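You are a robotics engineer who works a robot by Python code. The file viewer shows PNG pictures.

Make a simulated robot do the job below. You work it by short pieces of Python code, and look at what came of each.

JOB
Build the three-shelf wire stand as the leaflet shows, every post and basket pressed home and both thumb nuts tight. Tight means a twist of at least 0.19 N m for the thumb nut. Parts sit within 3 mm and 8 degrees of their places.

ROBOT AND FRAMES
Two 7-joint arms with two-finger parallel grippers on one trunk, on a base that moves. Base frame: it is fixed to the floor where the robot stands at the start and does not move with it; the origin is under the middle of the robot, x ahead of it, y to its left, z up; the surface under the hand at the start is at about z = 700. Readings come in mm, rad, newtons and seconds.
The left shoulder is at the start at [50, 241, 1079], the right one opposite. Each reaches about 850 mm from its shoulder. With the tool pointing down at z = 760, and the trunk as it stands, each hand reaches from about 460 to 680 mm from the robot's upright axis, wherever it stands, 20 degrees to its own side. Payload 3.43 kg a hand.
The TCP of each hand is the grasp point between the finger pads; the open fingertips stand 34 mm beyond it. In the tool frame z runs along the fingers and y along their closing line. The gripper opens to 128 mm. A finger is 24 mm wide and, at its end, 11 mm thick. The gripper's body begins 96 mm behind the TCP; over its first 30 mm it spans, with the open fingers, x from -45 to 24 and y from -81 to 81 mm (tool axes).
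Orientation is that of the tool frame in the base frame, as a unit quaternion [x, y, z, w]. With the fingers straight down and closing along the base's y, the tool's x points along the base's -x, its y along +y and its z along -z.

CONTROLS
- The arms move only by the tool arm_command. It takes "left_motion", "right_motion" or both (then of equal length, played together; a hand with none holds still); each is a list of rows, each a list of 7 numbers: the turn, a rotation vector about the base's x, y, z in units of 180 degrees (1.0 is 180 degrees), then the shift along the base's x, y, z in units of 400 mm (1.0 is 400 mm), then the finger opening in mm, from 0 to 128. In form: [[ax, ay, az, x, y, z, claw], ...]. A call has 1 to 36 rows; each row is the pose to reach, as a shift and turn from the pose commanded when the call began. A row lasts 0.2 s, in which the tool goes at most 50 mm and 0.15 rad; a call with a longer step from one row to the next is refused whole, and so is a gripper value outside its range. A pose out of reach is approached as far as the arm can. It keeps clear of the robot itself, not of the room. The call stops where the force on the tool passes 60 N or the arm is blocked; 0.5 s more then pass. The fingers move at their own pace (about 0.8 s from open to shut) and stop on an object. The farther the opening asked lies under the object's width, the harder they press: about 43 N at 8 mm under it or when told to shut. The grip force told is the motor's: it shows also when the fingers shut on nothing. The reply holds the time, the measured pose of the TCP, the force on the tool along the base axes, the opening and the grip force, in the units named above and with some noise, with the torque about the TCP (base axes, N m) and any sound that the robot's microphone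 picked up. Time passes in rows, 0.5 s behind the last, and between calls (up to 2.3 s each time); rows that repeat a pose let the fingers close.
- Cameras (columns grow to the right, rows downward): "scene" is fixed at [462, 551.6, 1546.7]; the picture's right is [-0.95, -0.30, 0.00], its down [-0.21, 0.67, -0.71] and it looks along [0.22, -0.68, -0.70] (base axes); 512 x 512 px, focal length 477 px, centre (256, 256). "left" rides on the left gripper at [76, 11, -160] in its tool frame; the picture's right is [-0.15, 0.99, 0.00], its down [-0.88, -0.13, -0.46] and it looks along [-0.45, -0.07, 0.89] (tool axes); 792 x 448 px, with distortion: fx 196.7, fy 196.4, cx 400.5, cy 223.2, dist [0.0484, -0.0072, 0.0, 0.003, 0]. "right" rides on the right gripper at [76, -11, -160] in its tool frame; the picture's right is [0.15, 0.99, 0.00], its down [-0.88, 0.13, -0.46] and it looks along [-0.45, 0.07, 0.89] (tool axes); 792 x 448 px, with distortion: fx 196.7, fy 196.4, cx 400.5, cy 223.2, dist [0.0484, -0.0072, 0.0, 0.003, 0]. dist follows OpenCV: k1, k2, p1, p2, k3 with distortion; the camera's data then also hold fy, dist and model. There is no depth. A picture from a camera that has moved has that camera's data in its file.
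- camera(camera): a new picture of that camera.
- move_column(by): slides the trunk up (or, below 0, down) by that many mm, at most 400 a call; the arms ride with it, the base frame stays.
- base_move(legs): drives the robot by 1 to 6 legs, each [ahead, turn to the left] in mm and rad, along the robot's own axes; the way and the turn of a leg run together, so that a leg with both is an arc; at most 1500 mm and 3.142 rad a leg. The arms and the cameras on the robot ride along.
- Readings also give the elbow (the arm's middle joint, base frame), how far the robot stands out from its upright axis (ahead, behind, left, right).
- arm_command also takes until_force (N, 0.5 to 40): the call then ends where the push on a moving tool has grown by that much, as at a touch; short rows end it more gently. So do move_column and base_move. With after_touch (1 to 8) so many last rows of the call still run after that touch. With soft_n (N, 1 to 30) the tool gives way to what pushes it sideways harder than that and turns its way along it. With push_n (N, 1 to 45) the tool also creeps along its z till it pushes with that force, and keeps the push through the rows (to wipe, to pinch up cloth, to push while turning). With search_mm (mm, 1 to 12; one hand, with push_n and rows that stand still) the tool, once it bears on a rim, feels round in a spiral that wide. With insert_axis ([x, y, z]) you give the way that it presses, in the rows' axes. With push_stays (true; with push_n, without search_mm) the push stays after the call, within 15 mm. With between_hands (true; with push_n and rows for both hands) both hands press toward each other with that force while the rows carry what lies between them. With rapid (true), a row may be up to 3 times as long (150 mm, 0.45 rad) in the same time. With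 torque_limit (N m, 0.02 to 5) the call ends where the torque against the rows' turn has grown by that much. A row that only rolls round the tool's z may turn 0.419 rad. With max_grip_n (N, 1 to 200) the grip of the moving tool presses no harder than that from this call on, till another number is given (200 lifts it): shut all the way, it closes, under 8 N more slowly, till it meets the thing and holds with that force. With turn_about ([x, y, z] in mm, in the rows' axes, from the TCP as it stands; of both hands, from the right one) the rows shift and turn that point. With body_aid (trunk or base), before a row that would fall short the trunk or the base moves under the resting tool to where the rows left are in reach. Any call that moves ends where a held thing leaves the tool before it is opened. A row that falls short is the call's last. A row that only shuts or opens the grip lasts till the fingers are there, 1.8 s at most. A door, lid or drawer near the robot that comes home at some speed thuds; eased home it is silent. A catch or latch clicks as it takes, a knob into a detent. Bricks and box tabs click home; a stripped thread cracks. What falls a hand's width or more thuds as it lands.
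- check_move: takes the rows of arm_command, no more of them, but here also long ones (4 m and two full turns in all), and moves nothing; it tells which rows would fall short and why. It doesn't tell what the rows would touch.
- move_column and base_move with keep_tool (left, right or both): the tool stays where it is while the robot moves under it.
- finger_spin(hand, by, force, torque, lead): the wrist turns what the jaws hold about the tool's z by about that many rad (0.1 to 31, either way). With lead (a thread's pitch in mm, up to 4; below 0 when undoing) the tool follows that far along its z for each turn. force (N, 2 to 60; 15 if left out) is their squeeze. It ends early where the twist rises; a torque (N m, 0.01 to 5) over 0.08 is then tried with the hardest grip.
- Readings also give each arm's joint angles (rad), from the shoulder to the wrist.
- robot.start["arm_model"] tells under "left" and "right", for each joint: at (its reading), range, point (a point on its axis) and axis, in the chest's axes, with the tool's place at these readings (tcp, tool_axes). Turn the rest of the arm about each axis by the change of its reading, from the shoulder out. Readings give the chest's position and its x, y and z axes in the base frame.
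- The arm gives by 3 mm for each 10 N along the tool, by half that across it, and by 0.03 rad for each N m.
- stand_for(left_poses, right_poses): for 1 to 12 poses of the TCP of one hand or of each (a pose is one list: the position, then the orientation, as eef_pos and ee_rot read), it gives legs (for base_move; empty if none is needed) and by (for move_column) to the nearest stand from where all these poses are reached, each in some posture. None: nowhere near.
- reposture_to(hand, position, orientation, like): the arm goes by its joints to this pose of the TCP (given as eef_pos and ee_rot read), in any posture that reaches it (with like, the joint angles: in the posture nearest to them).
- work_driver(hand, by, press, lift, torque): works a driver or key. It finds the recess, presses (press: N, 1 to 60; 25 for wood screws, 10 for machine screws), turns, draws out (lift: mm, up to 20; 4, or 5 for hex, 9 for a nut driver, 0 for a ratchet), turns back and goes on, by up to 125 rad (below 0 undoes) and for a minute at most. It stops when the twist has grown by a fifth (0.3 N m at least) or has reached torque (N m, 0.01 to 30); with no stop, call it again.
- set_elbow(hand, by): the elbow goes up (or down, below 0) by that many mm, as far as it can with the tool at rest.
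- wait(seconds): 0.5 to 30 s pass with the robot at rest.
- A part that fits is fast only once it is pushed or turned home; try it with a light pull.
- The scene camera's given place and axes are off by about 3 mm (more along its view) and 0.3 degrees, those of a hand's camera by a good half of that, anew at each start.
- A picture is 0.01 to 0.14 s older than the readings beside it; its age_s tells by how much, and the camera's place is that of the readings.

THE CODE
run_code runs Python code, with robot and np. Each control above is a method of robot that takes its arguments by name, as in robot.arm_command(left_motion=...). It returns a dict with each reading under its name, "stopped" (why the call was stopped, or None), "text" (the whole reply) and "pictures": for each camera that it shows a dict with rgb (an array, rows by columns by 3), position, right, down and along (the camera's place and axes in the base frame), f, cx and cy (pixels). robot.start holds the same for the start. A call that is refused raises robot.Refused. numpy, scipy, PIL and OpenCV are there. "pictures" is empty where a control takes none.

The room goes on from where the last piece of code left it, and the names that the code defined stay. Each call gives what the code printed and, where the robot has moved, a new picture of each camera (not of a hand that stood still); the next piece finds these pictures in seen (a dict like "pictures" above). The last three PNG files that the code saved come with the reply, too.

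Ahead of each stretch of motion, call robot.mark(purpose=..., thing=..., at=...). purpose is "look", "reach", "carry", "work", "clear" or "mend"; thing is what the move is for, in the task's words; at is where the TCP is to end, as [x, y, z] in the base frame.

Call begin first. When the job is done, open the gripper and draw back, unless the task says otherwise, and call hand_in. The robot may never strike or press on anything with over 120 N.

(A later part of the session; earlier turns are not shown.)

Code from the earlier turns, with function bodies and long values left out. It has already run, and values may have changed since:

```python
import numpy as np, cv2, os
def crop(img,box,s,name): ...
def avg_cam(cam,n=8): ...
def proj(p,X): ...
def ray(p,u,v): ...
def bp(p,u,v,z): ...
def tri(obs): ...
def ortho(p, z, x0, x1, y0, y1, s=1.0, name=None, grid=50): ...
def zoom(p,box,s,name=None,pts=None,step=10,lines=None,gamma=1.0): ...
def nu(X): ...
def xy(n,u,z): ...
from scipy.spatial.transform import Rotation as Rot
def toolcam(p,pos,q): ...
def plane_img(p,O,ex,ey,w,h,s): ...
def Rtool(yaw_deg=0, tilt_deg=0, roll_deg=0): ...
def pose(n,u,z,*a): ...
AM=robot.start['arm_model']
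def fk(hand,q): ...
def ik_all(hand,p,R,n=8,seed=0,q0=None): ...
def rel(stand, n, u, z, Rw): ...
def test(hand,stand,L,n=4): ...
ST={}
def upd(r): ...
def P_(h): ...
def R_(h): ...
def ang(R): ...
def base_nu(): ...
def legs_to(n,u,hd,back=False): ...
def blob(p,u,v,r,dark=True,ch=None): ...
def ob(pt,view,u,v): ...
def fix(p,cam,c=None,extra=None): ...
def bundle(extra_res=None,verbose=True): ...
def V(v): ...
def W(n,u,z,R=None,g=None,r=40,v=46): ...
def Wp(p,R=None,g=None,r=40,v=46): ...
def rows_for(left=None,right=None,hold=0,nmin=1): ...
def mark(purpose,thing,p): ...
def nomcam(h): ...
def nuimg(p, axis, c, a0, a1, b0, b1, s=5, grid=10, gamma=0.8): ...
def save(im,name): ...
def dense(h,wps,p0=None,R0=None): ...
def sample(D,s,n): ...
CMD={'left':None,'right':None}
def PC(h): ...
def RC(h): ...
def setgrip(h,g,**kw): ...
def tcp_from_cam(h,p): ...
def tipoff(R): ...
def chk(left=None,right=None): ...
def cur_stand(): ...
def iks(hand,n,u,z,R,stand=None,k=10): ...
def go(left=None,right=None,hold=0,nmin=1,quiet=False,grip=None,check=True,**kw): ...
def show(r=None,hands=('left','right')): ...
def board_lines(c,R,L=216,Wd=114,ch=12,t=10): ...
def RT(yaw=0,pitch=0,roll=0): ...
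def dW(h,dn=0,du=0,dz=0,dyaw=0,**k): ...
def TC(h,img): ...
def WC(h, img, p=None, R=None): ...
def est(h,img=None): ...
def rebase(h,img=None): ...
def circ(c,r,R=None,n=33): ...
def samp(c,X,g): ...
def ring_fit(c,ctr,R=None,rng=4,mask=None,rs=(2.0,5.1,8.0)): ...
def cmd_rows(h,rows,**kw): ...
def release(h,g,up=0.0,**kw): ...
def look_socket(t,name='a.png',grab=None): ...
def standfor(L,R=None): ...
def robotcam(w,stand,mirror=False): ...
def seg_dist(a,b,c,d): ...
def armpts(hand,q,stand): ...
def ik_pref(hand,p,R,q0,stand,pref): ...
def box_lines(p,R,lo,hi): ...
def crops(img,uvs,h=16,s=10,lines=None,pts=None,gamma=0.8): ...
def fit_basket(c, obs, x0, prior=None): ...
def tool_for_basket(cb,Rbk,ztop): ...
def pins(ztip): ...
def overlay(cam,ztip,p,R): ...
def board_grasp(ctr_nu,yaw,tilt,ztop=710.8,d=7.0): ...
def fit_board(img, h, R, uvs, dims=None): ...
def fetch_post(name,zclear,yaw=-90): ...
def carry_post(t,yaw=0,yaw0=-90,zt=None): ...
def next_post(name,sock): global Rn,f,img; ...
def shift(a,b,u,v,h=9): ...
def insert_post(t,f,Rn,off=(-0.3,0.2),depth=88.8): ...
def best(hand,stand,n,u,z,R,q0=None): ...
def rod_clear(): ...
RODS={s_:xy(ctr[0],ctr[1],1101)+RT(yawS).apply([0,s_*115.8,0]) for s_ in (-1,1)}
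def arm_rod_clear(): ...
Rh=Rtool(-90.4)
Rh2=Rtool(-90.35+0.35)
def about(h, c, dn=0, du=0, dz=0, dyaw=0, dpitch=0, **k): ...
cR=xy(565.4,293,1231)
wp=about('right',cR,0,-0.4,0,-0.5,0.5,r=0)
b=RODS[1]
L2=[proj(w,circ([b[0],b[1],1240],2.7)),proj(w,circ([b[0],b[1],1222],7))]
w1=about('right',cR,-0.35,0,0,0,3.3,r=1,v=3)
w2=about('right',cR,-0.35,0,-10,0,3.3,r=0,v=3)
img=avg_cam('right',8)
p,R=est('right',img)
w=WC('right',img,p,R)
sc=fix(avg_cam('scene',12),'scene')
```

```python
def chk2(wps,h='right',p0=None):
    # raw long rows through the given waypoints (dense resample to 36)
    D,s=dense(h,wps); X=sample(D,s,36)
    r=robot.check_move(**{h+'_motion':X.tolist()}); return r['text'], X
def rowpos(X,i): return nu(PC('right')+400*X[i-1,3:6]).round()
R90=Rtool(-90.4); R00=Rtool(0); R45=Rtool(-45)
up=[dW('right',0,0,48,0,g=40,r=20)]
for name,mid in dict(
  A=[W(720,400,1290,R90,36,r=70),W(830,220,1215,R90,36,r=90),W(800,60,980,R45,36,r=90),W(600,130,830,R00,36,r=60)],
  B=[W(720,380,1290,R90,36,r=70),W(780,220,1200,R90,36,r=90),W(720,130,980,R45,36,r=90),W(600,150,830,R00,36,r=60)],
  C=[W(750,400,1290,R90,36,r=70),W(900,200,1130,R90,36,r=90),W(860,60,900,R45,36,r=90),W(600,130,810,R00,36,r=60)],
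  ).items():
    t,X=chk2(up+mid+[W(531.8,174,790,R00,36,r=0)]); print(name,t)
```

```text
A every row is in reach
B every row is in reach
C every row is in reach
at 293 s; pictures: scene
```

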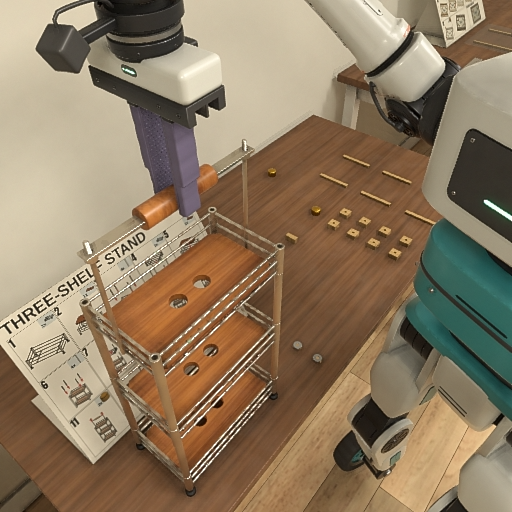

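```python
def jac(q):
    m=AM['right']; R=np.eye(3); t=np.zeros(3); P=[];A=[]
    for i in range(7):
        p=np.array(m['point'][i]); a=np.array(m['axis'][i]); a=a/np.linalg.norm(a)
        P.append(R@p+t); A.append(R@a)
        Ri=Rot.from_rotvec(a*(q[i]-m['at'][i])).as_matrix(); t=t+R@(p-Ri@p); R=R@Ri
    tp=R@np.array(m['tcp'])+t; RR=R@np.array(m['tool_axes']).T
    return tp,RR,np.array([np.r_[np.cross(a,tp-p)/300,a] for p,a in zip(P,A)]).T
RG=np.array(AM['right']['range'])
def emu(q,poses,stand,kb=0.0):
    q=np.array(q,float); out=[]
    for p,R in poses:
        n,u,z=nu(p); pr,Rm=rel(stand,n,u,z,R)
        for it in range(30):
            tp,RR,J=jac(q); e=np.r_[(pr-tp)/300,Rot.from_matrix(Rm@RR.T).as_rotvec()]
            free=np.ones(7,bool)
            for k in range(4):
                Jf=J*free; Jp=Jf.T@np.linalg.inv(Jf@Jf.T+1e-4*np.eye(6)); dq=Jp@e
                if it==0 and kb:
                    g=-np.maximum(0,0.4-(RG[:,1]-q))+np.maximum(0,0.4-(q-RG[:,0])); dq=dq+(np.eye(7)-Jp@Jf)@(kb*g*free)
                bad=((q+dq<RG[:,0])|(q+dq>RG[:,1]))&free
                if not bad.any(): break
                free&=~bad
            q=np.clip(q+dq,RG[:,0],RG[:,1])
            if np.linalg.norm(e)<1e-4: break
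        out.append((q.copy(),np.linalg.norm(e)*300))
    return out
def poses_of(wps,p0,R0,n=80):
    D,s=dense('right',wps,p0,R0); X=sample(D,s,n)
    return [(p0+400*x[3:6],Rot.from_rotvec(np.pi*x[:3])*R0) for x in X]
st=cur_stand()
pp=poses_of([W(736.2,-0.7,800,Rh,0,r=30),W(850,-20,1020,Rh,0,r=80),W(830,220,1215,Rh,0,r=90),W(710,409,1285,Rh2,0,r=70),W(565.5,408.8,1272,Rh2,0,r=0)],xy(736.2,-0.7,739),Rh)
with np.printoptions(precision=2):
  for kb in (0,0.3):
    o=emu([1.04,1.83,-2.19,1.92,-1.97,0.47,-0.06],pp,st,kb)
    for i in list(range(0,80,10))+[79]: print(nu(pp[i][0]).round(),o[i][0],round(o[i][1],1),nu(armpts('right',o[i][0],st)[0][3]).round())
    print()
```

```text
[736.  -1. 743.] [ 1.04  1.83 -2.19  1.92 -2.    0.48 -0.04] 0.0 [ 712. -130. 1249.]
[767.  -6. 859.] [ 1.01  2.16 -1.82  2.07 -1.63  0.79 -0.46] 0.0 [ 654. -188. 1306.]
[822. -14. 968.] [ 1.03  2.29 -1.49  1.94 -1.35  1.14 -0.73] 0.0 [ 624. -205. 1325.]
[ 845.   41. 1070.] [ 0.95  2.21 -1.08  1.83 -1.24  1.45 -0.66] 0.0 [ 646. -183. 1334.]
[ 837.  136. 1147.] [ 0.72  1.97 -0.53  1.7  -1.24  1.76 -0.41] 0.0 [ 700. -124. 1321.]
[ 814.  235. 1216.] [-0.04  2.05  0.26  1.49 -1.09  1.8  -0.29] 0.0 [ 712.  -37. 1375.]
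[ 757.  335. 1258.] [-0.36  2.36  0.48  1.31 -0.86  1.73 -0.21] 0.0 [ 680.   51. 1433.]
[ 666.  407. 1280.] [-0.53  2.55  0.71  1.23 -0.78  1.75 -0.01] 0.0 [ 649.  114. 1449.]
[ 566.  409. 1272.] [-0.58  2.57  0.98  1.44 -0.8   1.73  0.33] 0.0 [ 647.  126. 1446.]

[736.  -1. 743.] [ 1.04  1.83 -2.19  1.92 -2.    0.48 -0.04] 0.0 [ 712. -130. 1250.]
[767.  -6. 859.] [ 1.01  2.16 -1.82  2.07 -1.63  0.79 -0.46] 0.0 [ 654. -187. 1306.]
[822. -14. 968.] [ 1.02  2.29 -1.49  1.94 -1.34  1.13 -0.73] 0.0 [ 624. -204. 1327.]
[ 845.   41. 1070.] [ 0.97  2.2  -1.09  1.83 -1.25  1.47 -0.65] 0.0 [ 647. -184. 1330.]
[ 837.  136. 1147.] [ 0.72  1.96 -0.53  1.7  -1.24  1.76 -0.41] 0.0 [ 700. -124. 1321.]
[ 814.  235. 1216.] [-0.01  2.14  0.14  1.49 -1.01  1.72 -0.34] 0.0 [ 699.  -37. 1396.]
[ 757.  335. 1258.] [-0.34  2.4   0.4   1.31 -0.81  1.7  -0.24] 0.0 [ 671.   51. 1442.]
[ 666.  407. 1280.] [-0.52  2.56  0.69  1.23 -0.76  1.74 -0.02] 0.0 [ 647.  114. 1451.]
[ 566.  409. 1272.] [-0.58  2.57  0.98  1.44 -0.8   1.73  0.33] 0.0 [ 647.  126. 1446.]
at 293 s; pictures: none, as the robot has not moved
```

```python
OBS=[(xy(565.3,293,1100),xy(565.3,293,1245)),(xy(566.4,524.8,1100),xy(566.4,524.8,1245)),(xy(565.3,285,1224),xy(566.4,534,1224))]
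for a in (-62,62):
    for b in (-113,113): OBS.append((xy(565.9+a,408.8+b,700),xy(565.9+a,408.8+b,1101)))
for z in (730,900,1100): OBS.append((xy(504,295,z),xy(628,295,z)))
def clear(q,st):
    pts,tp=armpts('right',q,st)
    return round(min(seg_dist(pts[1],pts[3],*o) for o in OBS)),round(min(seg_dist(pts[3],pts[5],*o) for o in OBS))
def sim(wps,q0,p0,R0,n=60,step=6,kb=0.0,st=None):
    st=cur_stand() if st is None else st
    pp=poses_of(wps,p0,R0,n); o=emu(q0,pp,st,kb)
    with np.printoptions(precision=2):
        for i in list(range(0,n,step))+[n-1]: print('  ',nu(pp[i][0]).round(),o[i][0],round(o[i][1],1),nu(armpts('right',o[i][0],st)[0][3]).round(),clear(o[i][0],st))
    return o[-1][0],pp[-1][0],pp[-1][1]
q0=np.array(ST['right_joint angles'])
CAND=dict(
  A=[W(720,400,1290,R90,36,r=70),W(830,220,1215,R90,36,r=90),W(800,60,980,R45,36,r=90),W(600,130,830,R00,36,r=60)],
  B=[W(720,380,1290,R90,36,r=70),W(780,220,1200,R90,36,r=90),W(720,130,980,R45,36,r=90),W(600,150,830,R00,36,r=60)],
  C=[W(750,400,1290,R90,36,r=70),W(900,200,1130,R90,36,r=90),W(860,60,900,R45,36,r=90),W(600,130,810,R00,36,r=60)],
  D=[W(690,300,1290,R90,36,r=70),W(740,180,1150,R90,36,r=90),W(640,150,900,R45,36,r=90)])
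for k,mid in CAND.items():
    print(k); sim(up+mid+[W(531.8,174,790,R00,36,r=0)],q0,PC('right'),RC('right'))
```

```text
A
   [ 567.  409. 1251.] [-0.65  2.55  1.02  1.45 -0.84  1.75  0.36] 0.0 [ 654.  138. 1433.] (224, 220)
   [ 637.  405. 1292.] [-0.71  2.48  1.14  1.24 -0.98  1.94  0.2 ] 0.0 [ 672.  134. 1416.] (222, 238)
   [ 732.  371. 1278.] [-0.7   2.31  1.09  1.19 -1.12  1.96 -0.04] 0.0 [ 702.   98. 1392.] (236, 260)
   [ 788.  289. 1244.] [-0.56  2.03  1.    1.38 -1.24  2.   -0.13] 0.0 [ 733.   23. 1350.] (261, 292)
   [ 821.  208. 1187.] [-0.08  1.76  0.53  1.59 -1.36  2.01 -0.33] 0.0 [ 740.  -51. 1293.] (276, 315)
   [ 816.  144. 1104.] [ 0.93  1.91 -0.76  1.84 -1.32  1.71 -0.69] 0.0 [ 704. -131. 1293.] (279, 306)
   [ 800.   89. 1017.] [ 1.    2.11 -1.17  2.02 -1.36  1.36 -1.07] 0.0 [ 666. -173. 1311.] (279, 307)
   [749.  79. 943.] [ 0.99  2.13 -1.42  2.22 -1.53  1.11 -1.23] 0.0 [ 662. -177. 1311.] (279, 259)
   [669. 106. 882.] [ 0.9   1.95 -1.55  2.4  -1.89  0.99 -1.1 ] 0.0 [ 699. -141. 1287.] (279, 194)
   [588. 139. 824.] [ 0.83  1.59 -1.67  2.45 -2.27  1.07 -0.84] 0.0 [ 742.  -66. 1216.] (278, 160)
   [532. 174. 790.] [ 0.79  1.27 -1.69  2.39 -2.41  1.2  -0.62] 0.0 [ 747.    3. 1149.] (264, 125)
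B
   [ 567.  409. 1250.] [-0.65  2.55  1.02  1.45 -0.84  1.75  0.36] 0.0 [ 654.  138. 1433.] (224, 219)
   [ 627.  398. 1292.] [-0.69  2.47  1.14  1.29 -0.96  1.94  0.23] 0.0 [ 673.  128. 1418.] (226, 240)
   [ 715.  363. 1279.] [-0.67  2.29  1.09  1.27 -1.09  1.96  0.03] 0.0 [ 704.   89. 1393.] (240, 261)
   [ 755.  286. 1237.] [-0.56  1.99  1.04  1.53 -1.2   2.    0.  ] 0.0 [ 736.   16. 1342.] (263, 277)
   [ 767.  216. 1172.] [-0.08  1.7   0.56  1.8  -1.31  2.01 -0.13] 0.0 [ 742.  -54. 1277.] (276, 270)
   [ 750.  175. 1089.] [ 0.79  1.92 -0.63  2.06 -1.27  1.62 -0.47] 0.0 [ 706. -122. 1305.] (279, 233)
   [ 725.  147. 1011.] [ 0.82  2.03 -0.96  2.24 -1.38  1.32 -0.74] 0.0 [ 688. -143. 1319.] (279, 212)
   [690. 137. 945.] [ 0.76  1.99 -1.14  2.37 -1.6   1.12 -0.87] 0.0 [ 697. -133. 1313.] (279, 188)
   [646. 142. 888.] [ 0.65  1.83 -1.25  2.43 -1.89  1.05 -0.89] 0.0 [ 723. -103. 1280.] (279, 155)
   [587. 156. 826.] [ 0.55  1.54 -1.34  2.43 -2.23  1.11 -0.84] 0.0 [ 745.  -57. 1206.] (277, 144)
   [532. 174. 790.] [ 0.51  1.27 -1.38  2.39 -2.41  1.26 -0.69] 0.0 [ 740.  -15. 1133.] (270, 125)
C
   [ 567.  409. 1251.] [-0.65  2.56  1.02  1.45 -0.84  1.75  0.36] 0.0 [ 654.  138. 1433.] (224, 220)
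   [ 648.  405. 1292.] [-0.71  2.48  1.13  1.21 -1.    1.95  0.16] 0.0 [ 673.  134. 1414.] (222, 239)
   [ 757.  380. 1274.] [-0.74  2.34  1.07  1.07 -1.15  1.96 -0.13] 0.0 [ 700.  111. 1390.] (230, 257)
   [ 821.  305. 1214.] [-0.68  2.04  1.01  1.28 -1.29  1.92 -0.23] 0.0 [ 737.   38. 1341.] (255, 288)
   [ 876.  227. 1149.] [-0.61  1.75  0.95  1.38 -1.48  1.92 -0.41] 0.0 [ 749.  -24. 1279.] (271, 323)
   [ 888.  157. 1059.] [-0.59  1.42  0.95  1.56 -1.71  1.92 -0.74] 0.0 [ 735.  -82. 1194.] (279, 342)
   [870.  98. 961.] [-0.7   1.11  0.98  1.72 -1.9   1.84 -1.17] 0.0 [ 691. -133. 1125.] (279, 326)
   [810.  76. 886.] [-0.83  0.9   0.91  1.93 -1.99  1.69 -1.46] 0.0 [ 642. -172. 1095.] (279, 286)
   [706. 102. 847.] [-0.89  0.83  0.68  2.23 -2.13  1.58 -1.48] 0.0 [ 621. -187. 1090.] (279, 209)
   [601. 135. 811.] [-0.76  0.9   0.19  2.4  -2.38  1.52 -1.36] 0.0 [ 639. -162. 1077.] (279, 163)
   [532. 174. 790.] [-0.42  0.79 -0.26  2.39 -2.59  1.66 -1.22] 0.0 [ 625. -112. 1016.] (279, 125)
D
   [ 567.  409. 1250.] [-0.65  2.55  1.02  1.45 -0.84  1.75  0.36] 0.0 [ 654.  138. 1433.] (224, 219)
   [ 610.  372. 1292.] [-0.63  2.42  1.14  1.43 -0.92  1.93  0.32] 0.0 [ 679.  108. 1420.] (237, 246)
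   [ 675.  308. 1281.] [-0.54  2.16  1.11  1.56 -1.02  2.01  0.22] 0.0 [ 716.   44. 1383.] (257, 268)
   [ 713.  245. 1226.] [-0.33  1.89  0.89  1.79 -1.12  2.01  0.16] 0.0 [ 737.  -23. 1328.] (272, 263)
   [ 726.  194. 1151.] [ 0.71  1.7  -0.22  2.02 -1.25  1.96  0.05] 0.0 [ 734.  -81. 1266.] (279, 236)
   [ 706.  170. 1064.] [ 0.84  1.95 -0.72  2.24 -1.28  1.53 -0.22] 0.0 [ 701. -131. 1307.] (279, 195)
   [671. 159. 979.] [ 0.77  1.94 -0.98  2.4  -1.51  1.26 -0.35] 0.0 [ 704. -125. 1305.] (279, 164)
   [635. 156. 908.] [ 0.64  1.81 -1.13  2.47 -1.83  1.13 -0.4 ] 0.0 [ 726.  -98. 1277.] (279, 146)
   [597. 160. 858.] [ 0.54  1.62 -1.21  2.47 -2.1   1.15 -0.46] 0.0 [ 742.  -67. 1227.] (278, 135)
   [559. 168. 818.] [ 0.49  1.41 -1.28  2.44 -2.3   1.22 -0.58] 0.0 [ 745.  -38. 1170.] (274, 133)
   [532. 174. 790.] [ 0.46  1.27 -1.33  2.39 -2.42  1.27 -0.7 ] 0.0 [ 739.  -18. 1130.] (270, 125)
at 293 s; pictures: none, as the robot has not moved
```

```python
mark('clear','handle',PC('right')+[0,0,48])
r=setgrip('right',38)
CMD['right']=None; rebase('right')
mark('reach','washer',xy(531.8,174.1,772))
path=[dW('right',0,0,48,0,g=38,r=25)]+[W(690,300,1292,R90,36,r=70),W(745,180,1150,R90,36,r=90),W(650,150,910,R45,36,r=90),W(531.8,174.1,800,R00,36,r=25),W(531.8,174.1,772,R00,36,r=0)]
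if chk(right=path):
    r=go(right=path)
    img=avg_cam('right',8); c=TC('right',img); p,R=est('right',img); print(nu(p),ang(R)); w=WC('right',img,p,R)
    save(zoom(img,(360,110,450,230),8,gamma=0.8),'b.png')
    save(nuimg(w,'z',709,150,200,460,555,s=10),'a.png')
```

```text
right nu [ 567.4  409.9 1244.9] ang [-90.45   3.43   0.16] F [ 0.2 -0.2  0.3] T [0.01 0.   0.02] w 37.8 gf 0.0 
    q [-0.67  2.56  1.02  1.46 -0.84  1.75  0.36] elbow [ 659.  141. 1432.] t 294.2 chest z 1227.1
22 rows: every row is in reach
right nu [530.3 175.1 770.4] ang [-0.2  -0.18 -0.27] F [ 0.4  1.3 -0.4] T [ 0.02  0.01 -0.02] w 36.2 gf 0.1 
    q [ 0.3   1.22 -1.19  2.34 -2.45  1.27 -0.75] elbow [ 732.  -26. 1112.] t 299.0 chest z 1227.3
[530.9 174.6 771. ] [-0.1 -0.1 -0.2]
at 299 s; pictures: scene, right, b.png, a.png
```

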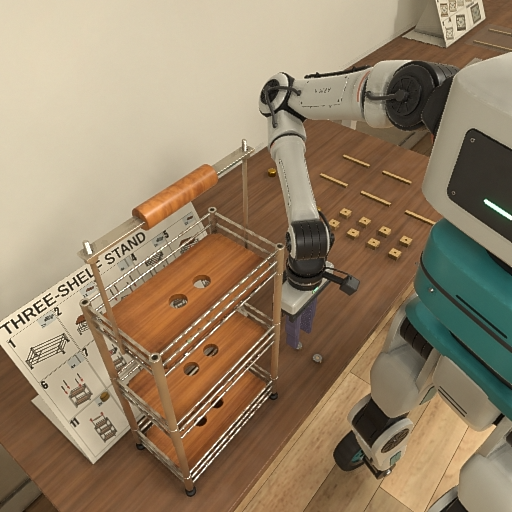

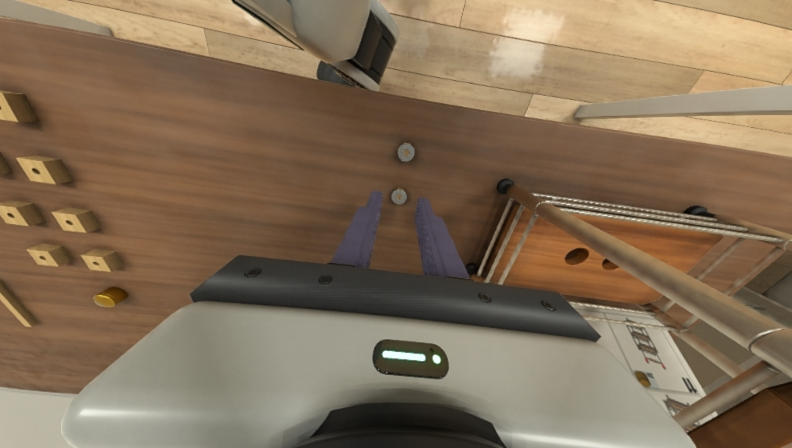

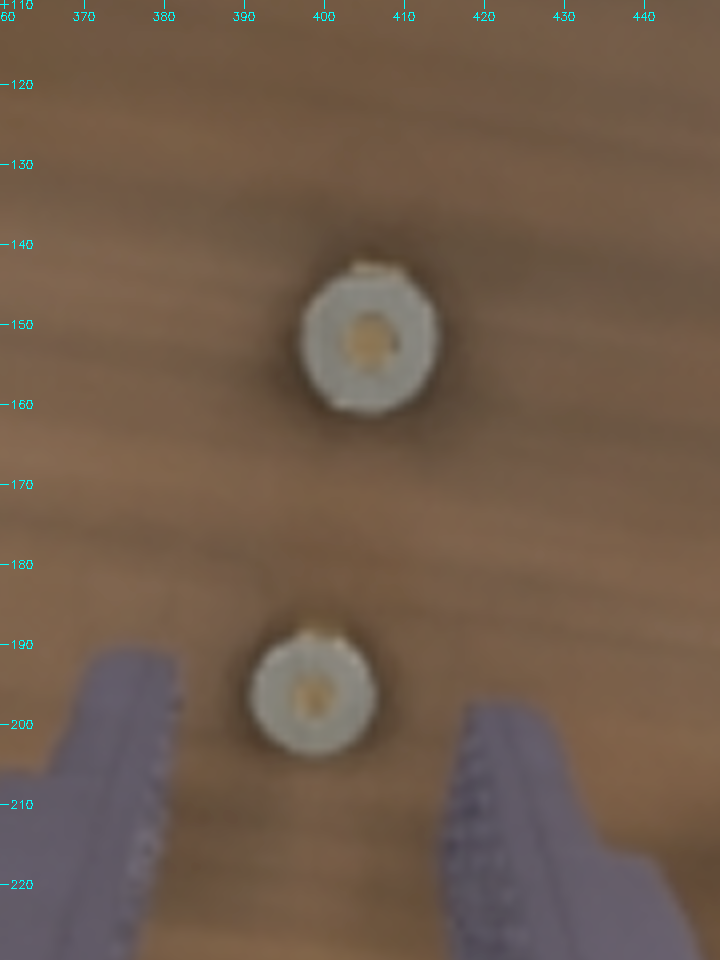

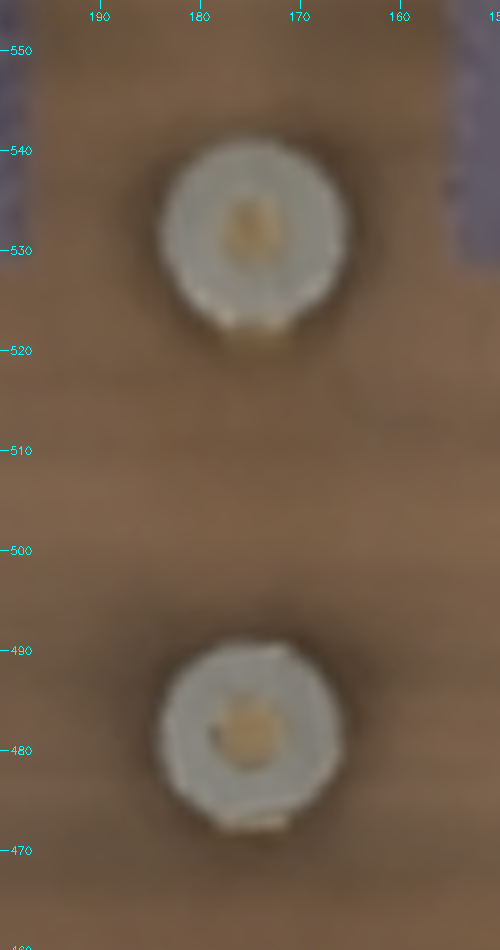

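```python
sc=fix(avg_cam('scene',16),'scene')
save(crops(sc,[(297,345),(317,358)],h=12,s=22,lines=[proj(sc,circ(xy(531.7,174.5,709),9)),proj(sc,circ(xy(481.9,174.9,709),9))]),'a.png')
uvW,_=blob(img,398.7,196.3,11,dark=False,ch=[-0.5,0.3,1.0]) if False else (np.array([398.7,196.2]),None)
uS,_=blob(sc,317.5,358,8,dark=False,ch=[0,0.3,1.0]); print(uS)
X,res=tri([(sc,*uS),(w,405.7,152.1)]); print(nu(X),res)
print('tool',bp(c,398.7,196.2,771-709))
q0=np.array(ST['right_joint angles'])
R90=Rtool(-90)
for name,mid in dict(
  E=[W(531.7,174.5,800,R00,0,r=30),W(660,160,930,R45,0,r=90),W(770,230,1150,R90,0,r=90),W(720,400,1290,R90,0,r=80)],
  F=[W(531.7,174.5,800,R00,0,r=30),W(660,170,930,R45,0,r=90),W(740,330,1130,R90,0,r=90),W(690,470,1290,R90,0,r=60)],
  G=[W(531.7,174.5,800,R00,0,r=30),W(680,150,930,R45,0,r=90),W(830,220,1150,R90,0,r=90),W(740,430,1290,R90,0,r=80)]).items():
    pth=mid+[W(566.4,524.8,1283,R90,0,r=0)]
    print(name,chk2(pth)[0]); sim(pth,q0,PC('right'),RC('right'))
```

```text
[317.  357.4]
[481.5 175.  710. ] [array([0.1, 0. ]), array([0. , 0.1])]
tool [-0.5  0.3 62. ]
E every row is in reach
   [532. 174. 777.] [ 0.3   1.23 -1.19  2.36 -2.45  1.28 -0.74] 0.0 [ 732.  -26. 1115.] (273, 125)
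   [572. 170. 841.] [ 0.37  1.48 -1.07  2.47 -2.2   1.23 -0.6 ] 0.0 [ 745.  -50. 1188.] (276, 125)
   [620. 166. 890.] [ 0.45  1.72 -0.99  2.47 -1.92  1.14 -0.51] 0.0 [ 737.  -77. 1259.] (279, 132)
   [665. 170. 949.] [ 0.56  1.88 -0.89  2.39 -1.61  1.17 -0.47] 0.0 [ 719. -102. 1302.] (280, 155)
   [ 707.  190. 1023.] [ 0.64  1.89 -0.68  2.23 -1.38  1.4  -0.36] 0.0 [ 715. -107. 1305.] (280, 174)
   [ 745.  218. 1105.] [ 0.59  1.65 -0.25  1.98 -1.37  1.85 -0.12] 0.0 [ 740.  -70. 1254.] (278, 217)
   [ 756.  273. 1183.] [-0.17  2.04  0.4   1.69 -1.08  1.71 -0.08] 0.0 [ 719.  -22. 1369.] (274, 257)
   [ 736.  344. 1244.] [-0.4   2.33  0.56  1.38 -0.89  1.71 -0.12] 0.0 [ 686.   53. 1425.] (259, 269)
   [ 692.  418. 1284.] [-0.61  2.56  0.77  1.08 -0.84  1.8  -0.08] 0.0 [ 653.  132. 1437.] (228, 250)
   [ 619.  482. 1285.] [-1.01  2.56  1.56  1.1  -1.27  2.    0.24] 22.2 [ 669.  195. 1371.] (173, 186)
   [ 566.  525. 1283.] [-1.15  2.56  1.79  1.23 -1.36  2.    0.4 ] 64.0 [ 675.  209. 1343.] (155, 162)
F every row is in reach
   [532. 174. 777.] [ 0.3   1.23 -1.19  2.35 -2.45  1.28 -0.74] 0.0 [ 732.  -26. 1115.] (273, 125)
   [569. 173. 838.] [ 0.37  1.45 -1.07  2.46 -2.21  1.25 -0.61] 0.0 [ 745.  -47. 1181.] (275, 123)
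   [613. 173. 884.] [ 0.45  1.66 -0.99  2.46 -1.95  1.17 -0.52] 0.0 [ 741.  -70. 1243.] (278, 124)
   [654. 186. 935.] [ 0.55  1.77 -0.88  2.38 -1.69  1.23 -0.45] 0.0 [ 732.  -86. 1273.] (279, 133)
   [686. 223. 996.] [ 0.66  1.66 -0.68  2.22 -1.53  1.51 -0.28] 0.0 [ 740.  -72. 1250.] (278, 136)
   [ 713.  277. 1064.] [ 0.88  1.32 -0.54  1.98 -1.58  1.96 -0.04] 0.0 [ 754.    2. 1186.] (264, 159)
   [ 728.  333. 1133.] [ 1.64  1.18 -1.21  1.69 -1.49  1.99  0.12] 0.0 [ 757.   61. 1244.] (241, 195)
   [ 718.  392. 1201.] [ 1.98  0.94 -1.5   1.38 -1.4   2.    0.13] 0.0 [ 734.  121. 1308.] (214, 208)
   [ 694.  450. 1265.] [ 2.16  0.63 -1.72  0.97 -1.29  2.    0.02] 0.0 [ 680.  180. 1370.] (183, 200)
   [ 625.  499. 1286.] [ 2.17  0.38 -1.76  0.77 -1.2   2.    0.06] 0.0 [ 623.  228. 1391.] (156, 170)
   [ 566.  525. 1283.] [ 2.15  0.25 -1.74  0.72 -1.17  1.98  0.15] 0.0 [ 589.  253. 1392.] (142, 155)
G every row is in reach
   [532. 174. 778.] [ 0.3   1.23 -1.19  2.36 -2.45  1.28 -0.74] 0.0 [ 732.  -26. 1115.] (273, 125)
   [581. 166. 843.] [ 0.37  1.52 -1.07  2.46 -2.18  1.19 -0.61] 0.0 [ 745.  -55. 1200.] (276, 129)
   [639. 158. 895.] [ 0.45  1.8  -1.    2.44 -1.86  1.07 -0.57] 0.0 [ 730.  -86. 1280.] (279, 141)
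   [696. 162. 958.] [ 0.56  1.96 -0.9   2.31 -1.52  1.13 -0.58] 0.0 [ 708. -111. 1321.] (280, 177)
   [ 753.  184. 1037.] [ 0.6   1.94 -0.66  2.08 -1.32  1.4  -0.49] 0.0 [ 709. -110. 1318.] (280, 219)
   [ 803.  215. 1119.] [ 0.29  1.7   0.01  1.76 -1.38  1.84 -0.28] 0.0 [ 739.  -67. 1273.] (278, 273)
   [ 803.  283. 1192.] [-0.27  2.1   0.4   1.47 -1.07  1.7  -0.24] 0.0 [ 717.   -1. 1379.] (270, 287)
   [ 769.  362. 1245.] [-0.5   2.38  0.56  1.2  -0.89  1.72 -0.24] 0.0 [ 684.   79. 1423.] (249, 272)
   [ 715.  437. 1283.] [-0.81  2.54  1.09  0.9  -1.08  1.94 -0.11] 0.0 [ 667.  164. 1403.] (202, 224)
   [ 629.  490. 1286.] [-0.86  2.54  1.3   1.1  -1.11  1.94  0.16] 43.0 [ 668.  170. 1397.] (196, 213)
   [ 566.  525. 1283.] [-0.86  2.54  1.3   1.17 -1.03  1.94  0.25] 96.9 [ 668.  170. 1397.] (196, 210)
at 299 s; pictures: scene, a.png
```

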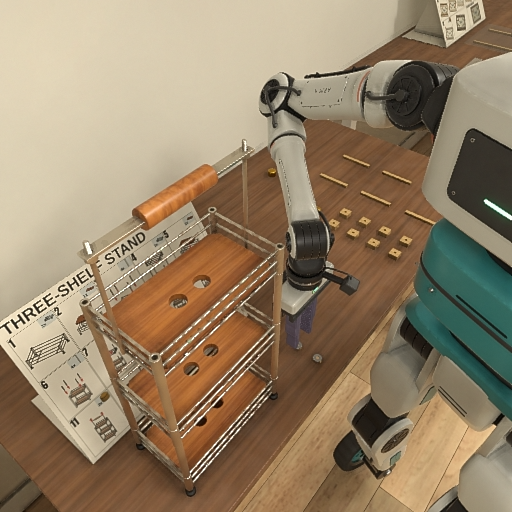

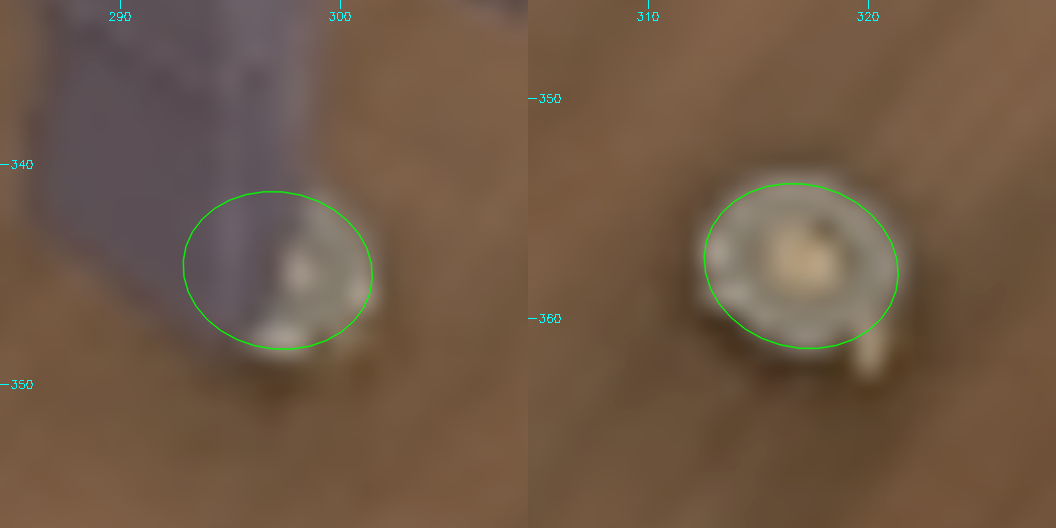

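```python
def tool_pts(g=30):
    P=[]
    for x in (-12,12):
        for y in (-1,1):
            for z in (34,0,-40,-96): P.append((x,y*(g/2+(11 if z>0 else 25)),z))
    for x in (-45,-10,30):
        for y in np.linspace(-81,81,7):
            for z in (-96,-126,-150): P.append((x,y,z))
    for x in (45,70,100):
        for y in (-36,-11,14):
            for z in (-145,-190): P.append((x,y,z))
    return np.array(P,float)
def pt_seg(P,a,b):
    t=np.clip((P-a)@(b-a)/((b-a)@(b-a)),0,1); return np.linalg.norm(P-(a+t[:,None]*(b-a)),axis=1)
OBS2=OBS+[(xy(628,295,z),xy(628,522,z)) for z in (900,1100)]+[(xy(504,295,z),xy(504,522,z)) for z in (900,1100)]+[(xy(819,170,962),xy(819,593,962)),(xy(667,170,700),xy(819,170,962))]
def tool_clear(wps,p0=None,R0=None,skip=0):
    p0=PC('right') if p0 is None else p0; R0=RC('right') if R0 is None else R0
    out=[]
    for p_,R_2 in poses_of(wps,p0,R0,120)[:120-skip]:
        P=p_+R_2.apply(tool_pts()); d=[pt_seg(P,*o).min() for o in OBS2]; out.append((min(d),int(np.argmin(d)),nu(p_).round()))
    return [ (round(a),b,c_.tolist()) for a,b,c_ in out[::8]], min(o[0] for o in out)
rebase('right',img)
mark('reach','washer',xy(531.5,174.7,738.5))
r=go(right=[dW('right',0.5,0.3,738.5-771,0,g=32,r=0,v=30)],grip={'right':0},max_grip_n=14)
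img=avg_cam('right',8); c=TC('right',img); p,R=est('right',img); print(nu(p),ang(R)); w=WC('right',img,p,R)
save(zoom(img,(375,170,425,220),16,gamma=0.7),'b.png')
```

```text
right nu [532.1 174.4 740.9] ang [-0.2  -0.18 -0.27] F [-1.2 -0.5  0.3] T [0.03 0.02 0.03] w 17.1 gf 12.1 
    q [ 0.27  1.17 -1.22  2.24 -2.5   1.22 -0.76] elbow [ 724.  -24. 1096.] t 302.0 chest z 1227.2
[530.9 174.8 739.5] [-0.1 -0.2 -0.2]
at 302 s; pictures: scene, right, b.png
```

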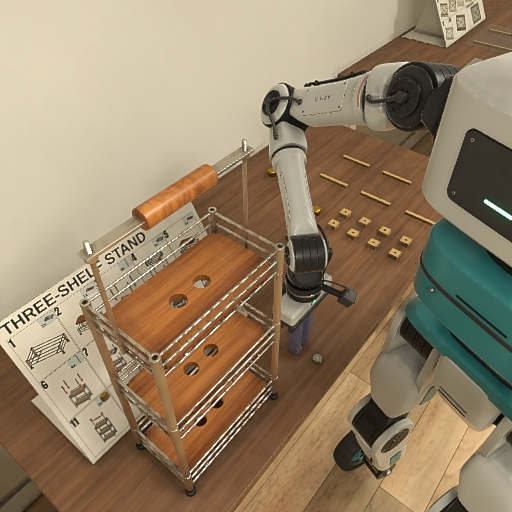

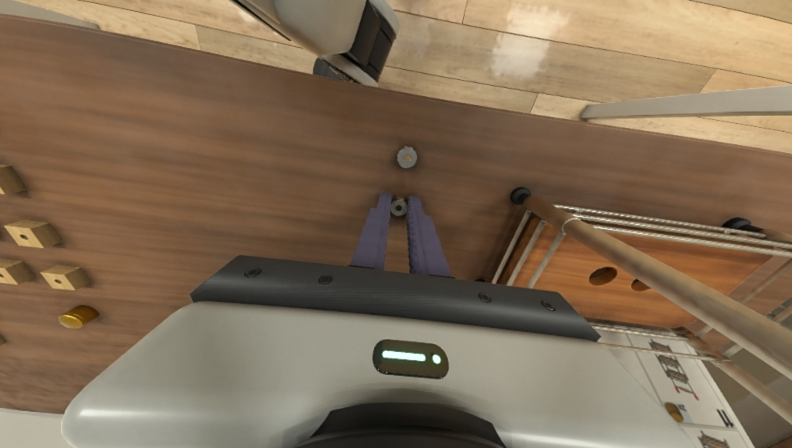

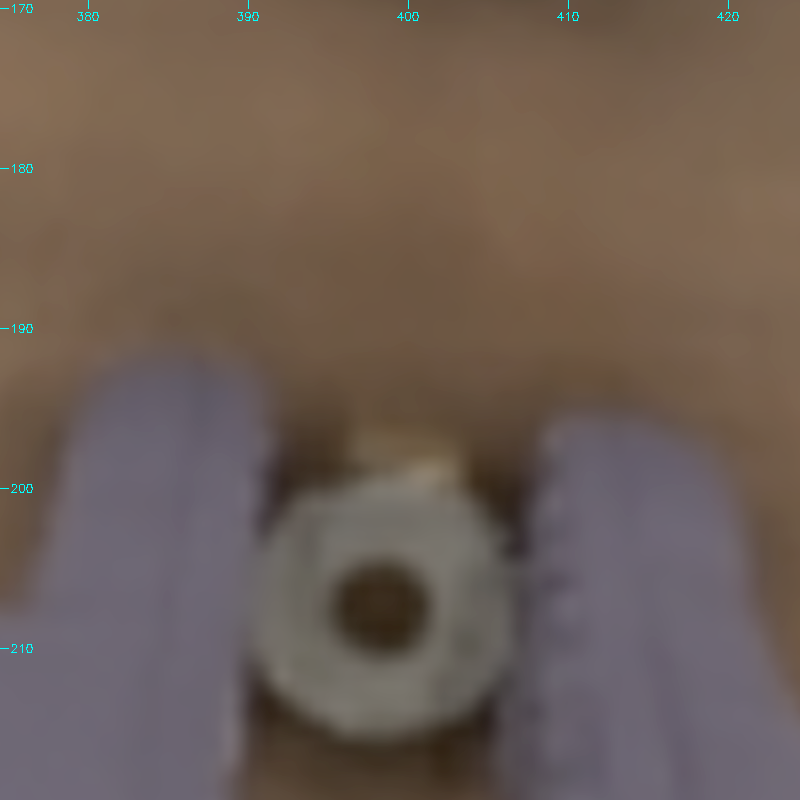

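```python
uvH,cc=blob(img,398.3,207.6,6); print(uvH); zW=p[2]-709.3
hW=bp(c,*uvH,zW); print(hW,np.ptp(np.array([bp(c,a,b,zW) for a,b in cc]),axis=0))
q0=np.array(ST['right_joint angles'])
for name,mid in dict(
  F=[W(531.7,174.5,790,R00,0,r=30),W(660,170,930,R45,0,r=90),W(740,330,1130,R90,0,r=90),W(690,470,1290,R90,0,r=60)],
  F2=[W(531.7,174.5,790,R00,0,r=30),W(680,160,915,Rtool(-20),0,r=90),W(755,330,1120,Rtool(-75),0,r=90),W(700,480,1295,R90,0,r=70)],
  F3=[W(531.7,174.5,790,R00,0,r=30),W(690,160,930,Rtool(-45),0,r=90),W(750,330,1120,Rtool(-90),0,r=90),W(700,480,1295,R90,0,r=70)]).items():
    pth=mid+[W(566.4,524.8,1283,R90,0,r=0)]
    print(name,chk2(pth)[0]); sim(pth,q0,PC('right'),RC('right'),step=10); print(tool_clear(pth,skip=12))
```

```text
[398.3 207.6]
[-2.   0.2 30.2] [6.6 6.4 0. ]
F every row is in reach
   [531. 175. 744.] [ 0.27  1.17 -1.22  2.25 -2.5   1.22 -0.76] 0.0 [ 725.  -23. 1097.] (273, 123)
   [589. 172. 853.] [ 0.39  1.54 -1.03  2.46 -2.12  1.2  -0.56] 0.0 [ 745.  -56. 1207.] (276, 123)
   [660. 189. 943.] [ 0.56  1.77 -0.85  2.36 -1.65  1.25 -0.43] 0.0 [ 731.  -87. 1274.] (279, 136)
   [ 710.  270. 1055.] [ 0.83  1.37 -0.53  2.01 -1.56  1.91 -0.07] 0.0 [ 753.  -10. 1191.] (267, 154)
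   [ 725.  368. 1173.] [ 1.88  1.05 -1.42  1.51 -1.43  2.    0.14] 0.0 [ 747.   96. 1283.] (226, 206)
   [ 679.  467. 1279.] [ 2.18  0.54 -1.76  0.86 -1.25  2.01 -0.  ] 0.0 [ 659.  198. 1382.] (173, 191)
   [ 566.  525. 1283.] [ 2.15  0.25 -1.74  0.72 -1.17  1.98  0.15] 0.0 [ 589.  253. 1393.] (142, 155)
([(40, 3, [531.0, 175.0, 741.0]), (38, 8, [542.0, 174.0, 800.0]), (47, 8, [572.0, 173.0, 834.0]), (42, 5, [602.0, 172.0, 867.0]), (45, 5, [631.0, 175.0, 902.0]), (30, 9, [657.0, 188.0, 939.0]), (27, 9, [680.0, 212.0, 981.0]), (48, 9, [699.0, 247.0, 1027.0]), (48, 5, [717.0, 284.0, 1072.0]), (61, 11, [727.0, 322.0, 1119.0]), (79, 11, [726.0, 361.0, 1165.0]), (98, 11, [715.0, 401.0, 1211.0]), (99, 2, [700.0, 440.0, 1255.0]), (77, 2, [665.0, 478.0, 1284.0])], np.float64(11.364887415359888))
F2 every row is in reach
   [531. 175. 744.] [ 0.27  1.17 -1.22  2.25 -2.5   1.22 -0.76] 0.0 [ 725.  -23. 1097.] (273, 123)
   [614. 166. 860.] [ 0.41  1.64 -1.04  2.43 -2.04  1.12 -0.81] 0.0 [ 742.  -68. 1235.] (278, 129)
   [699. 205. 969.] [ 0.6   1.76 -0.77  2.22 -1.55  1.34 -0.79] 0.0 [ 732.  -86. 1272.] (279, 155)
   [ 735.  286. 1067.] [ 0.9   1.28 -0.53  1.88 -1.63  2.   -0.37] 0.0 [ 754.   13. 1180.] (261, 180)
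   [ 735.  383. 1182.] [ 1.9   0.99 -1.44  1.4  -1.45  2.   -0.07] 0.0 [ 741.  111. 1290.] (218, 210)
   [ 682.  479. 1283.] [ 2.18  0.47 -1.8   0.74 -1.24  2.01 -0.08] 0.0 [ 644.  211. 1387.] (165, 182)
   [ 566.  525. 1283.] [ 2.16  0.25 -1.77  0.72 -1.15  1.97  0.15] 0.0 [ 588.  252. 1395.] (144, 157)
([(40, 3, [531.0, 175.0, 741.0]), (40, 8, [544.0, 173.0, 798.0]), (51, 5, [588.0, 169.0, 838.0]), (44, 5, [634.0, 166.0, 877.0]), (58, 5, [672.0, 177.0, 922.0]), (28, 9, [698.0, 202.0, 965.0]), (48, 5, [713.0, 234.0, 1004.0]), (65, 5, [727.0, 266.0, 1043.0]), (70, 5, [739.0, 300.0, 1083.0]), (80, 11, [744.0, 338.0, 1129.0]), (91, 11, [737.0, 377.0, 1175.0]), (110, 11, [724.0, 415.0, 1219.0]), (108, 2, [707.0, 453.0, 1263.0]), (78, 1, [667.0, 488.0, 1288.0])], np.float64(24.653148617428048))
F3 every row is in reach
   [531. 175. 744.] [ 0.27  1.17 -1.22  2.25 -2.5   1.22 -0.76] 0.0 [ 725.  -23. 1097.] (273, 123)
   [604. 168. 854.] [ 0.39  1.6  -1.04  2.44 -2.08  1.15 -0.6 ] 0.0 [ 744.  -63. 1223.] (277, 127)
   [687. 182. 944.] [ 0.55  1.84 -0.87  2.3  -1.6   1.2  -0.53] 0.0 [ 724.  -95. 1291.] (280, 150)
   [ 730.  273. 1056.] [ 0.8   1.35 -0.49  1.95 -1.6   1.93 -0.11] 0.0 [ 753.   -8. 1187.] (267, 172)
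   [ 734.  376. 1174.] [ 1.86  1.02 -1.4   1.45 -1.46  2.    0.11] 0.0 [ 745.  104. 1282.] (221, 208)
   [ 685.  476. 1282.] [ 2.18  0.49 -1.79  0.76 -1.25  2.01 -0.07] 0.0 [ 648.  209. 1385.] (167, 183)
   [ 566.  525. 1283.] [ 2.16  0.25 -1.77  0.72 -1.15  1.97  0.15] 0.0 [ 588.  252. 1395.] (144, 157)
([(40, 3, [531.0, 175.0, 741.0]), (39, 8, [545.0, 173.0, 800.0]), (50, 8, [582.0, 170.0, 835.0]), (43, 5, [620.0, 166.0, 868.0]), (58, 9, [655.0, 168.0, 903.0]), (33, 5, [685.0, 180.0, 941.0]), (32, 5, [706.0, 207.0, 982.0]), (56, 9, [721.0, 247.0, 1027.0]), (65, 5, [734.0, 288.0, 1073.0]), (74, 11, [740.0, 329.0, 1119.0]), (88, 11, [736.0, 370.0, 1166.0]), (105, 11, [724.0, 409.0, 1213.0]), (108, 2, [709.0, 449.0, 1258.0]), (81, 1, [670.0, 486.0, 1287.0])], np.float64(23.98530457575105))
at 302 s; pictures: scene
```

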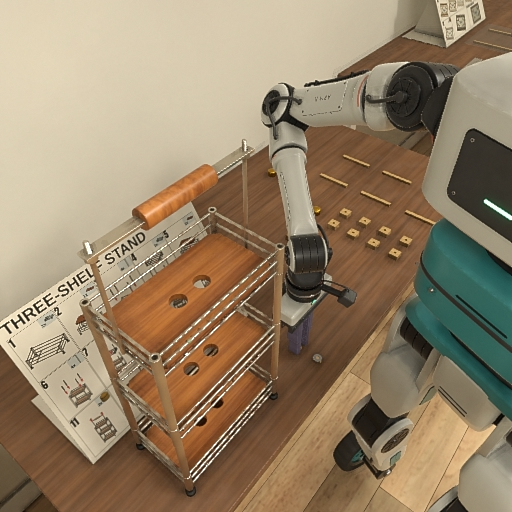

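```python
pth=[W(531.2,174.7,790,R00,0,r=30),W(708,140,935,Rtool(-48),0,r=90),W(758,335,1120,Rtool(-90),0,r=90),W(690,490,1300,R90,0,r=70),W(566.2,526.8,1280,R90,0,r=0)]
sim(pth,q0,PC('right'),RC('right'),step=10); tc=tool_clear(pth,skip=12); print(tc)
if tc[1]>28 and chk(right=pth):
    mark('carry','washer',xy(566.2,526.8,1260))
    r=go(right=pth)
    img=avg_cam('right',8); c=TC('right',img); p,R=est('right',img); print(nu(p),ang(R)); w=WC('right',img,p,R)
    save(zoom(img,(375,170,425,220),16,gamma=0.7),'b.png')
    sc=fix(avg_cam('scene',12),'scene'); save(crops(sc,[(87,240)],h=24,s=16),'a.png')
```

```text
[531. 175. 744.] [ 0.27  1.17 -1.22  2.25 -2.5   1.22 -0.76] 0.0 [ 725.  -23. 1097.] (273, 123)
   [609. 159. 854.] [ 0.37  1.64 -1.05  2.44 -2.08  1.1  -0.61] 0.0 [ 742.  -68. 1235.] (278, 136)
   [700. 163. 944.] [ 0.52  1.93 -0.91  2.29 -1.56  1.1  -0.6 ] 0.0 [ 712. -105. 1316.] (280, 170)
   [ 740.  265. 1053.] [ 0.69  1.37 -0.38  1.94 -1.6   1.92 -0.15] 0.0 [ 752.  -18. 1187.] (269, 182)
   [ 739.  376. 1168.] [ 1.85  1.03 -1.4   1.44 -1.47  1.99  0.09] 0.0 [ 746.  103. 1279.] (221, 208)
   [ 686.  478. 1280.] [ 2.18  0.48 -1.81  0.75 -1.24  2.   -0.08] 0.0 [ 647.  209. 1386.] (166, 183)
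   [ 566.  527. 1280.] [ 2.16  0.24 -1.79  0.71 -1.13  1.96  0.14] 0.0 [ 588.  253. 1395.] (144, 157)
([(40, 3, [531.0, 175.0, 741.0]), (40, 8, [546.0, 172.0, 801.0]), (55, 8, [586.0, 164.0, 835.0]), (54, 5, [626.0, 156.0, 868.0]), (64, 15, [665.0, 151.0, 902.0]), (53, 5, [697.0, 161.0, 940.0]), (47, 9, [720.0, 191.0, 983.0]), (65, 14, [733.0, 236.0, 1026.0]), (71, 5, [744.0, 281.0, 1069.0]), (81, 11, [748.0, 326.0, 1114.0]), (91, 11, [741.0, 370.0, 1161.0]), (102, 11, [725.0, 410.0, 1207.0]), (106, 2, [707.0, 450.0, 1254.0]), (81, 1, [672.0, 489.0, 1287.0])], np.float64(38.825578647794806))
23 rows: every row is in reach
right nu [ 567.8  528.2 1280.8] ang [-89.78   0.25  -0.04] F [ 1.  -0.7 -0.2] T [ 0.04  0.01 -0.03] w 17.1 gf 12.0 
    q [ 2.16  0.22 -1.81  0.66 -1.13  1.97  0.11] elbow [ 579.  256. 1393.] t 307.2 chest z 1227.3
[ 566.1  529.2 1280.3] [-89.8   0.3   0.1]
at 307 s; pictures: scene, right, b.png, a.png
```

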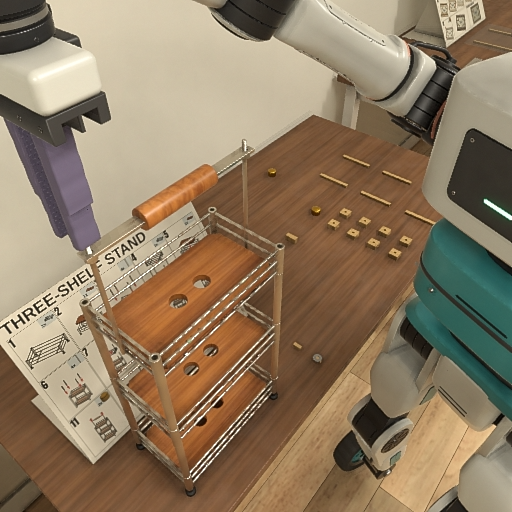

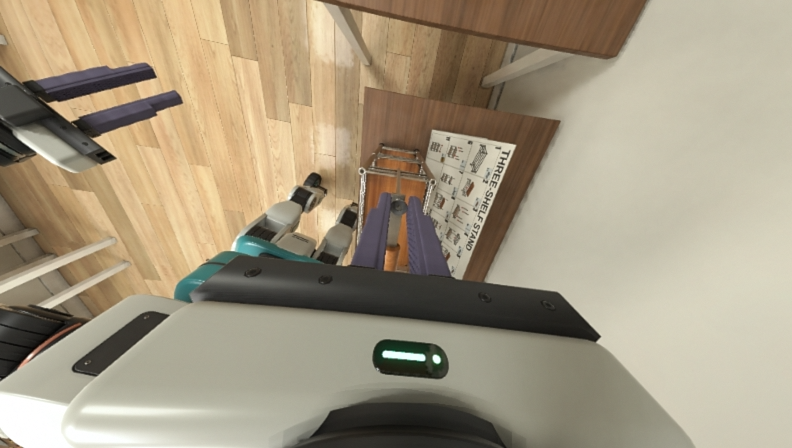

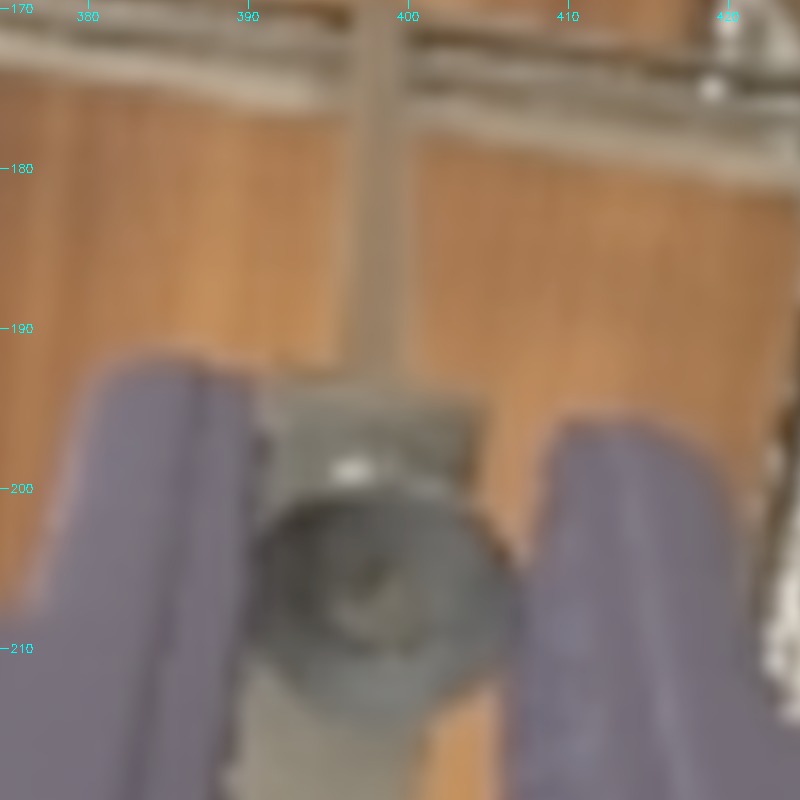

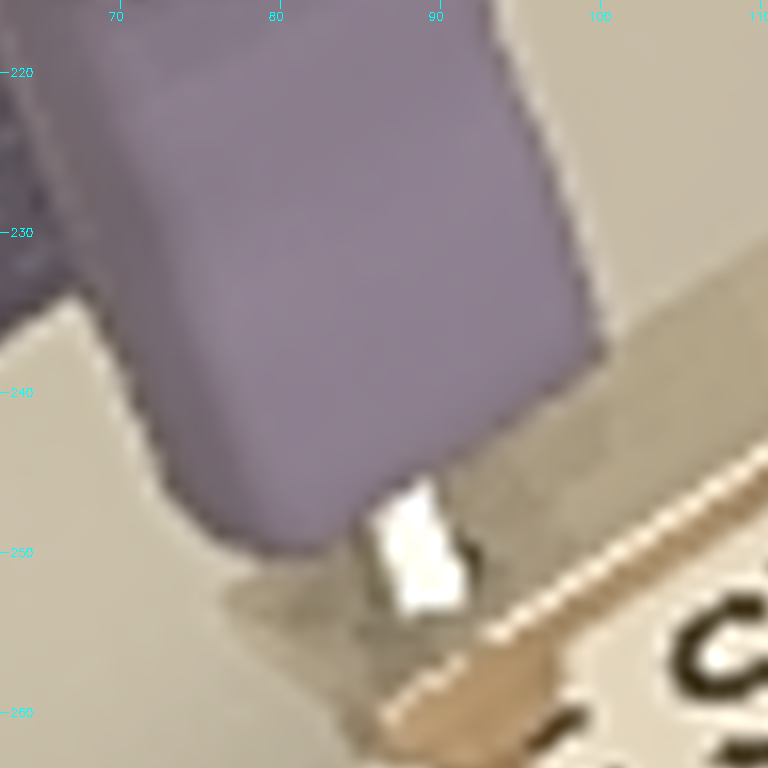

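```python
img=avg_cam('right',16); c=TC('right',img); w=WC('right',img,p,R)
def bar_model(s_,dn=0,du=0):
    b=nu(RODS[s_])+[dn,du,0]; n0,u0=b[0],b[1]
    L=[np.array([xy(n0+a,u0+s_*b_,1225.3) for a,b_ in ((-8,-50),(-8,9),(8,9),(8,-50))]),circ(xy(n0,u0,1240),2.8),circ(xy(n0,u0,1225.3),3.4),
       np.array([xy(n0-3,u0,1215),xy(n0-3,u0,1100)]),np.array([xy(n0+3,u0,1215),xy(n0+3,u0,1100)])]
    return L
def stretch(im,lo=1,hi=99):
    a,b=np.percentile(im,[lo,hi]); return np.clip((im.astype(float)-a)/(b-a)*255,0,255).astype(np.uint8)
L=[proj(w,l) for l in bar_model(1)]+[proj(c,circ(hW,3.3)),proj(c,circ(hW,9))]
save(np.hstack([zoom(img,(382,180,414,224),18,lines=L,gamma=0.8),stretch(zoom(img,(382,180,414,224),18,step=0))]),'b.png')
print('stud tool',R.inv().apply(RODS[1]*[1,1,0]+[0,0,1240]-p))
print('corner',nu(bp(w,405.0,194.7,1225.3)),nu(bp(w,392,192.9,1225.3)),'right edge',nu(bp(w,400.6,218,1225.3)))
```

```text
stud tool [-4.4  0.5 40.3]
corner [ 572.9  533.6 1225.3] [ 557.9  533.6 1225.3] right edge [ 572.4  503.6 1225.3]
at 307 s; pictures: b.png
```

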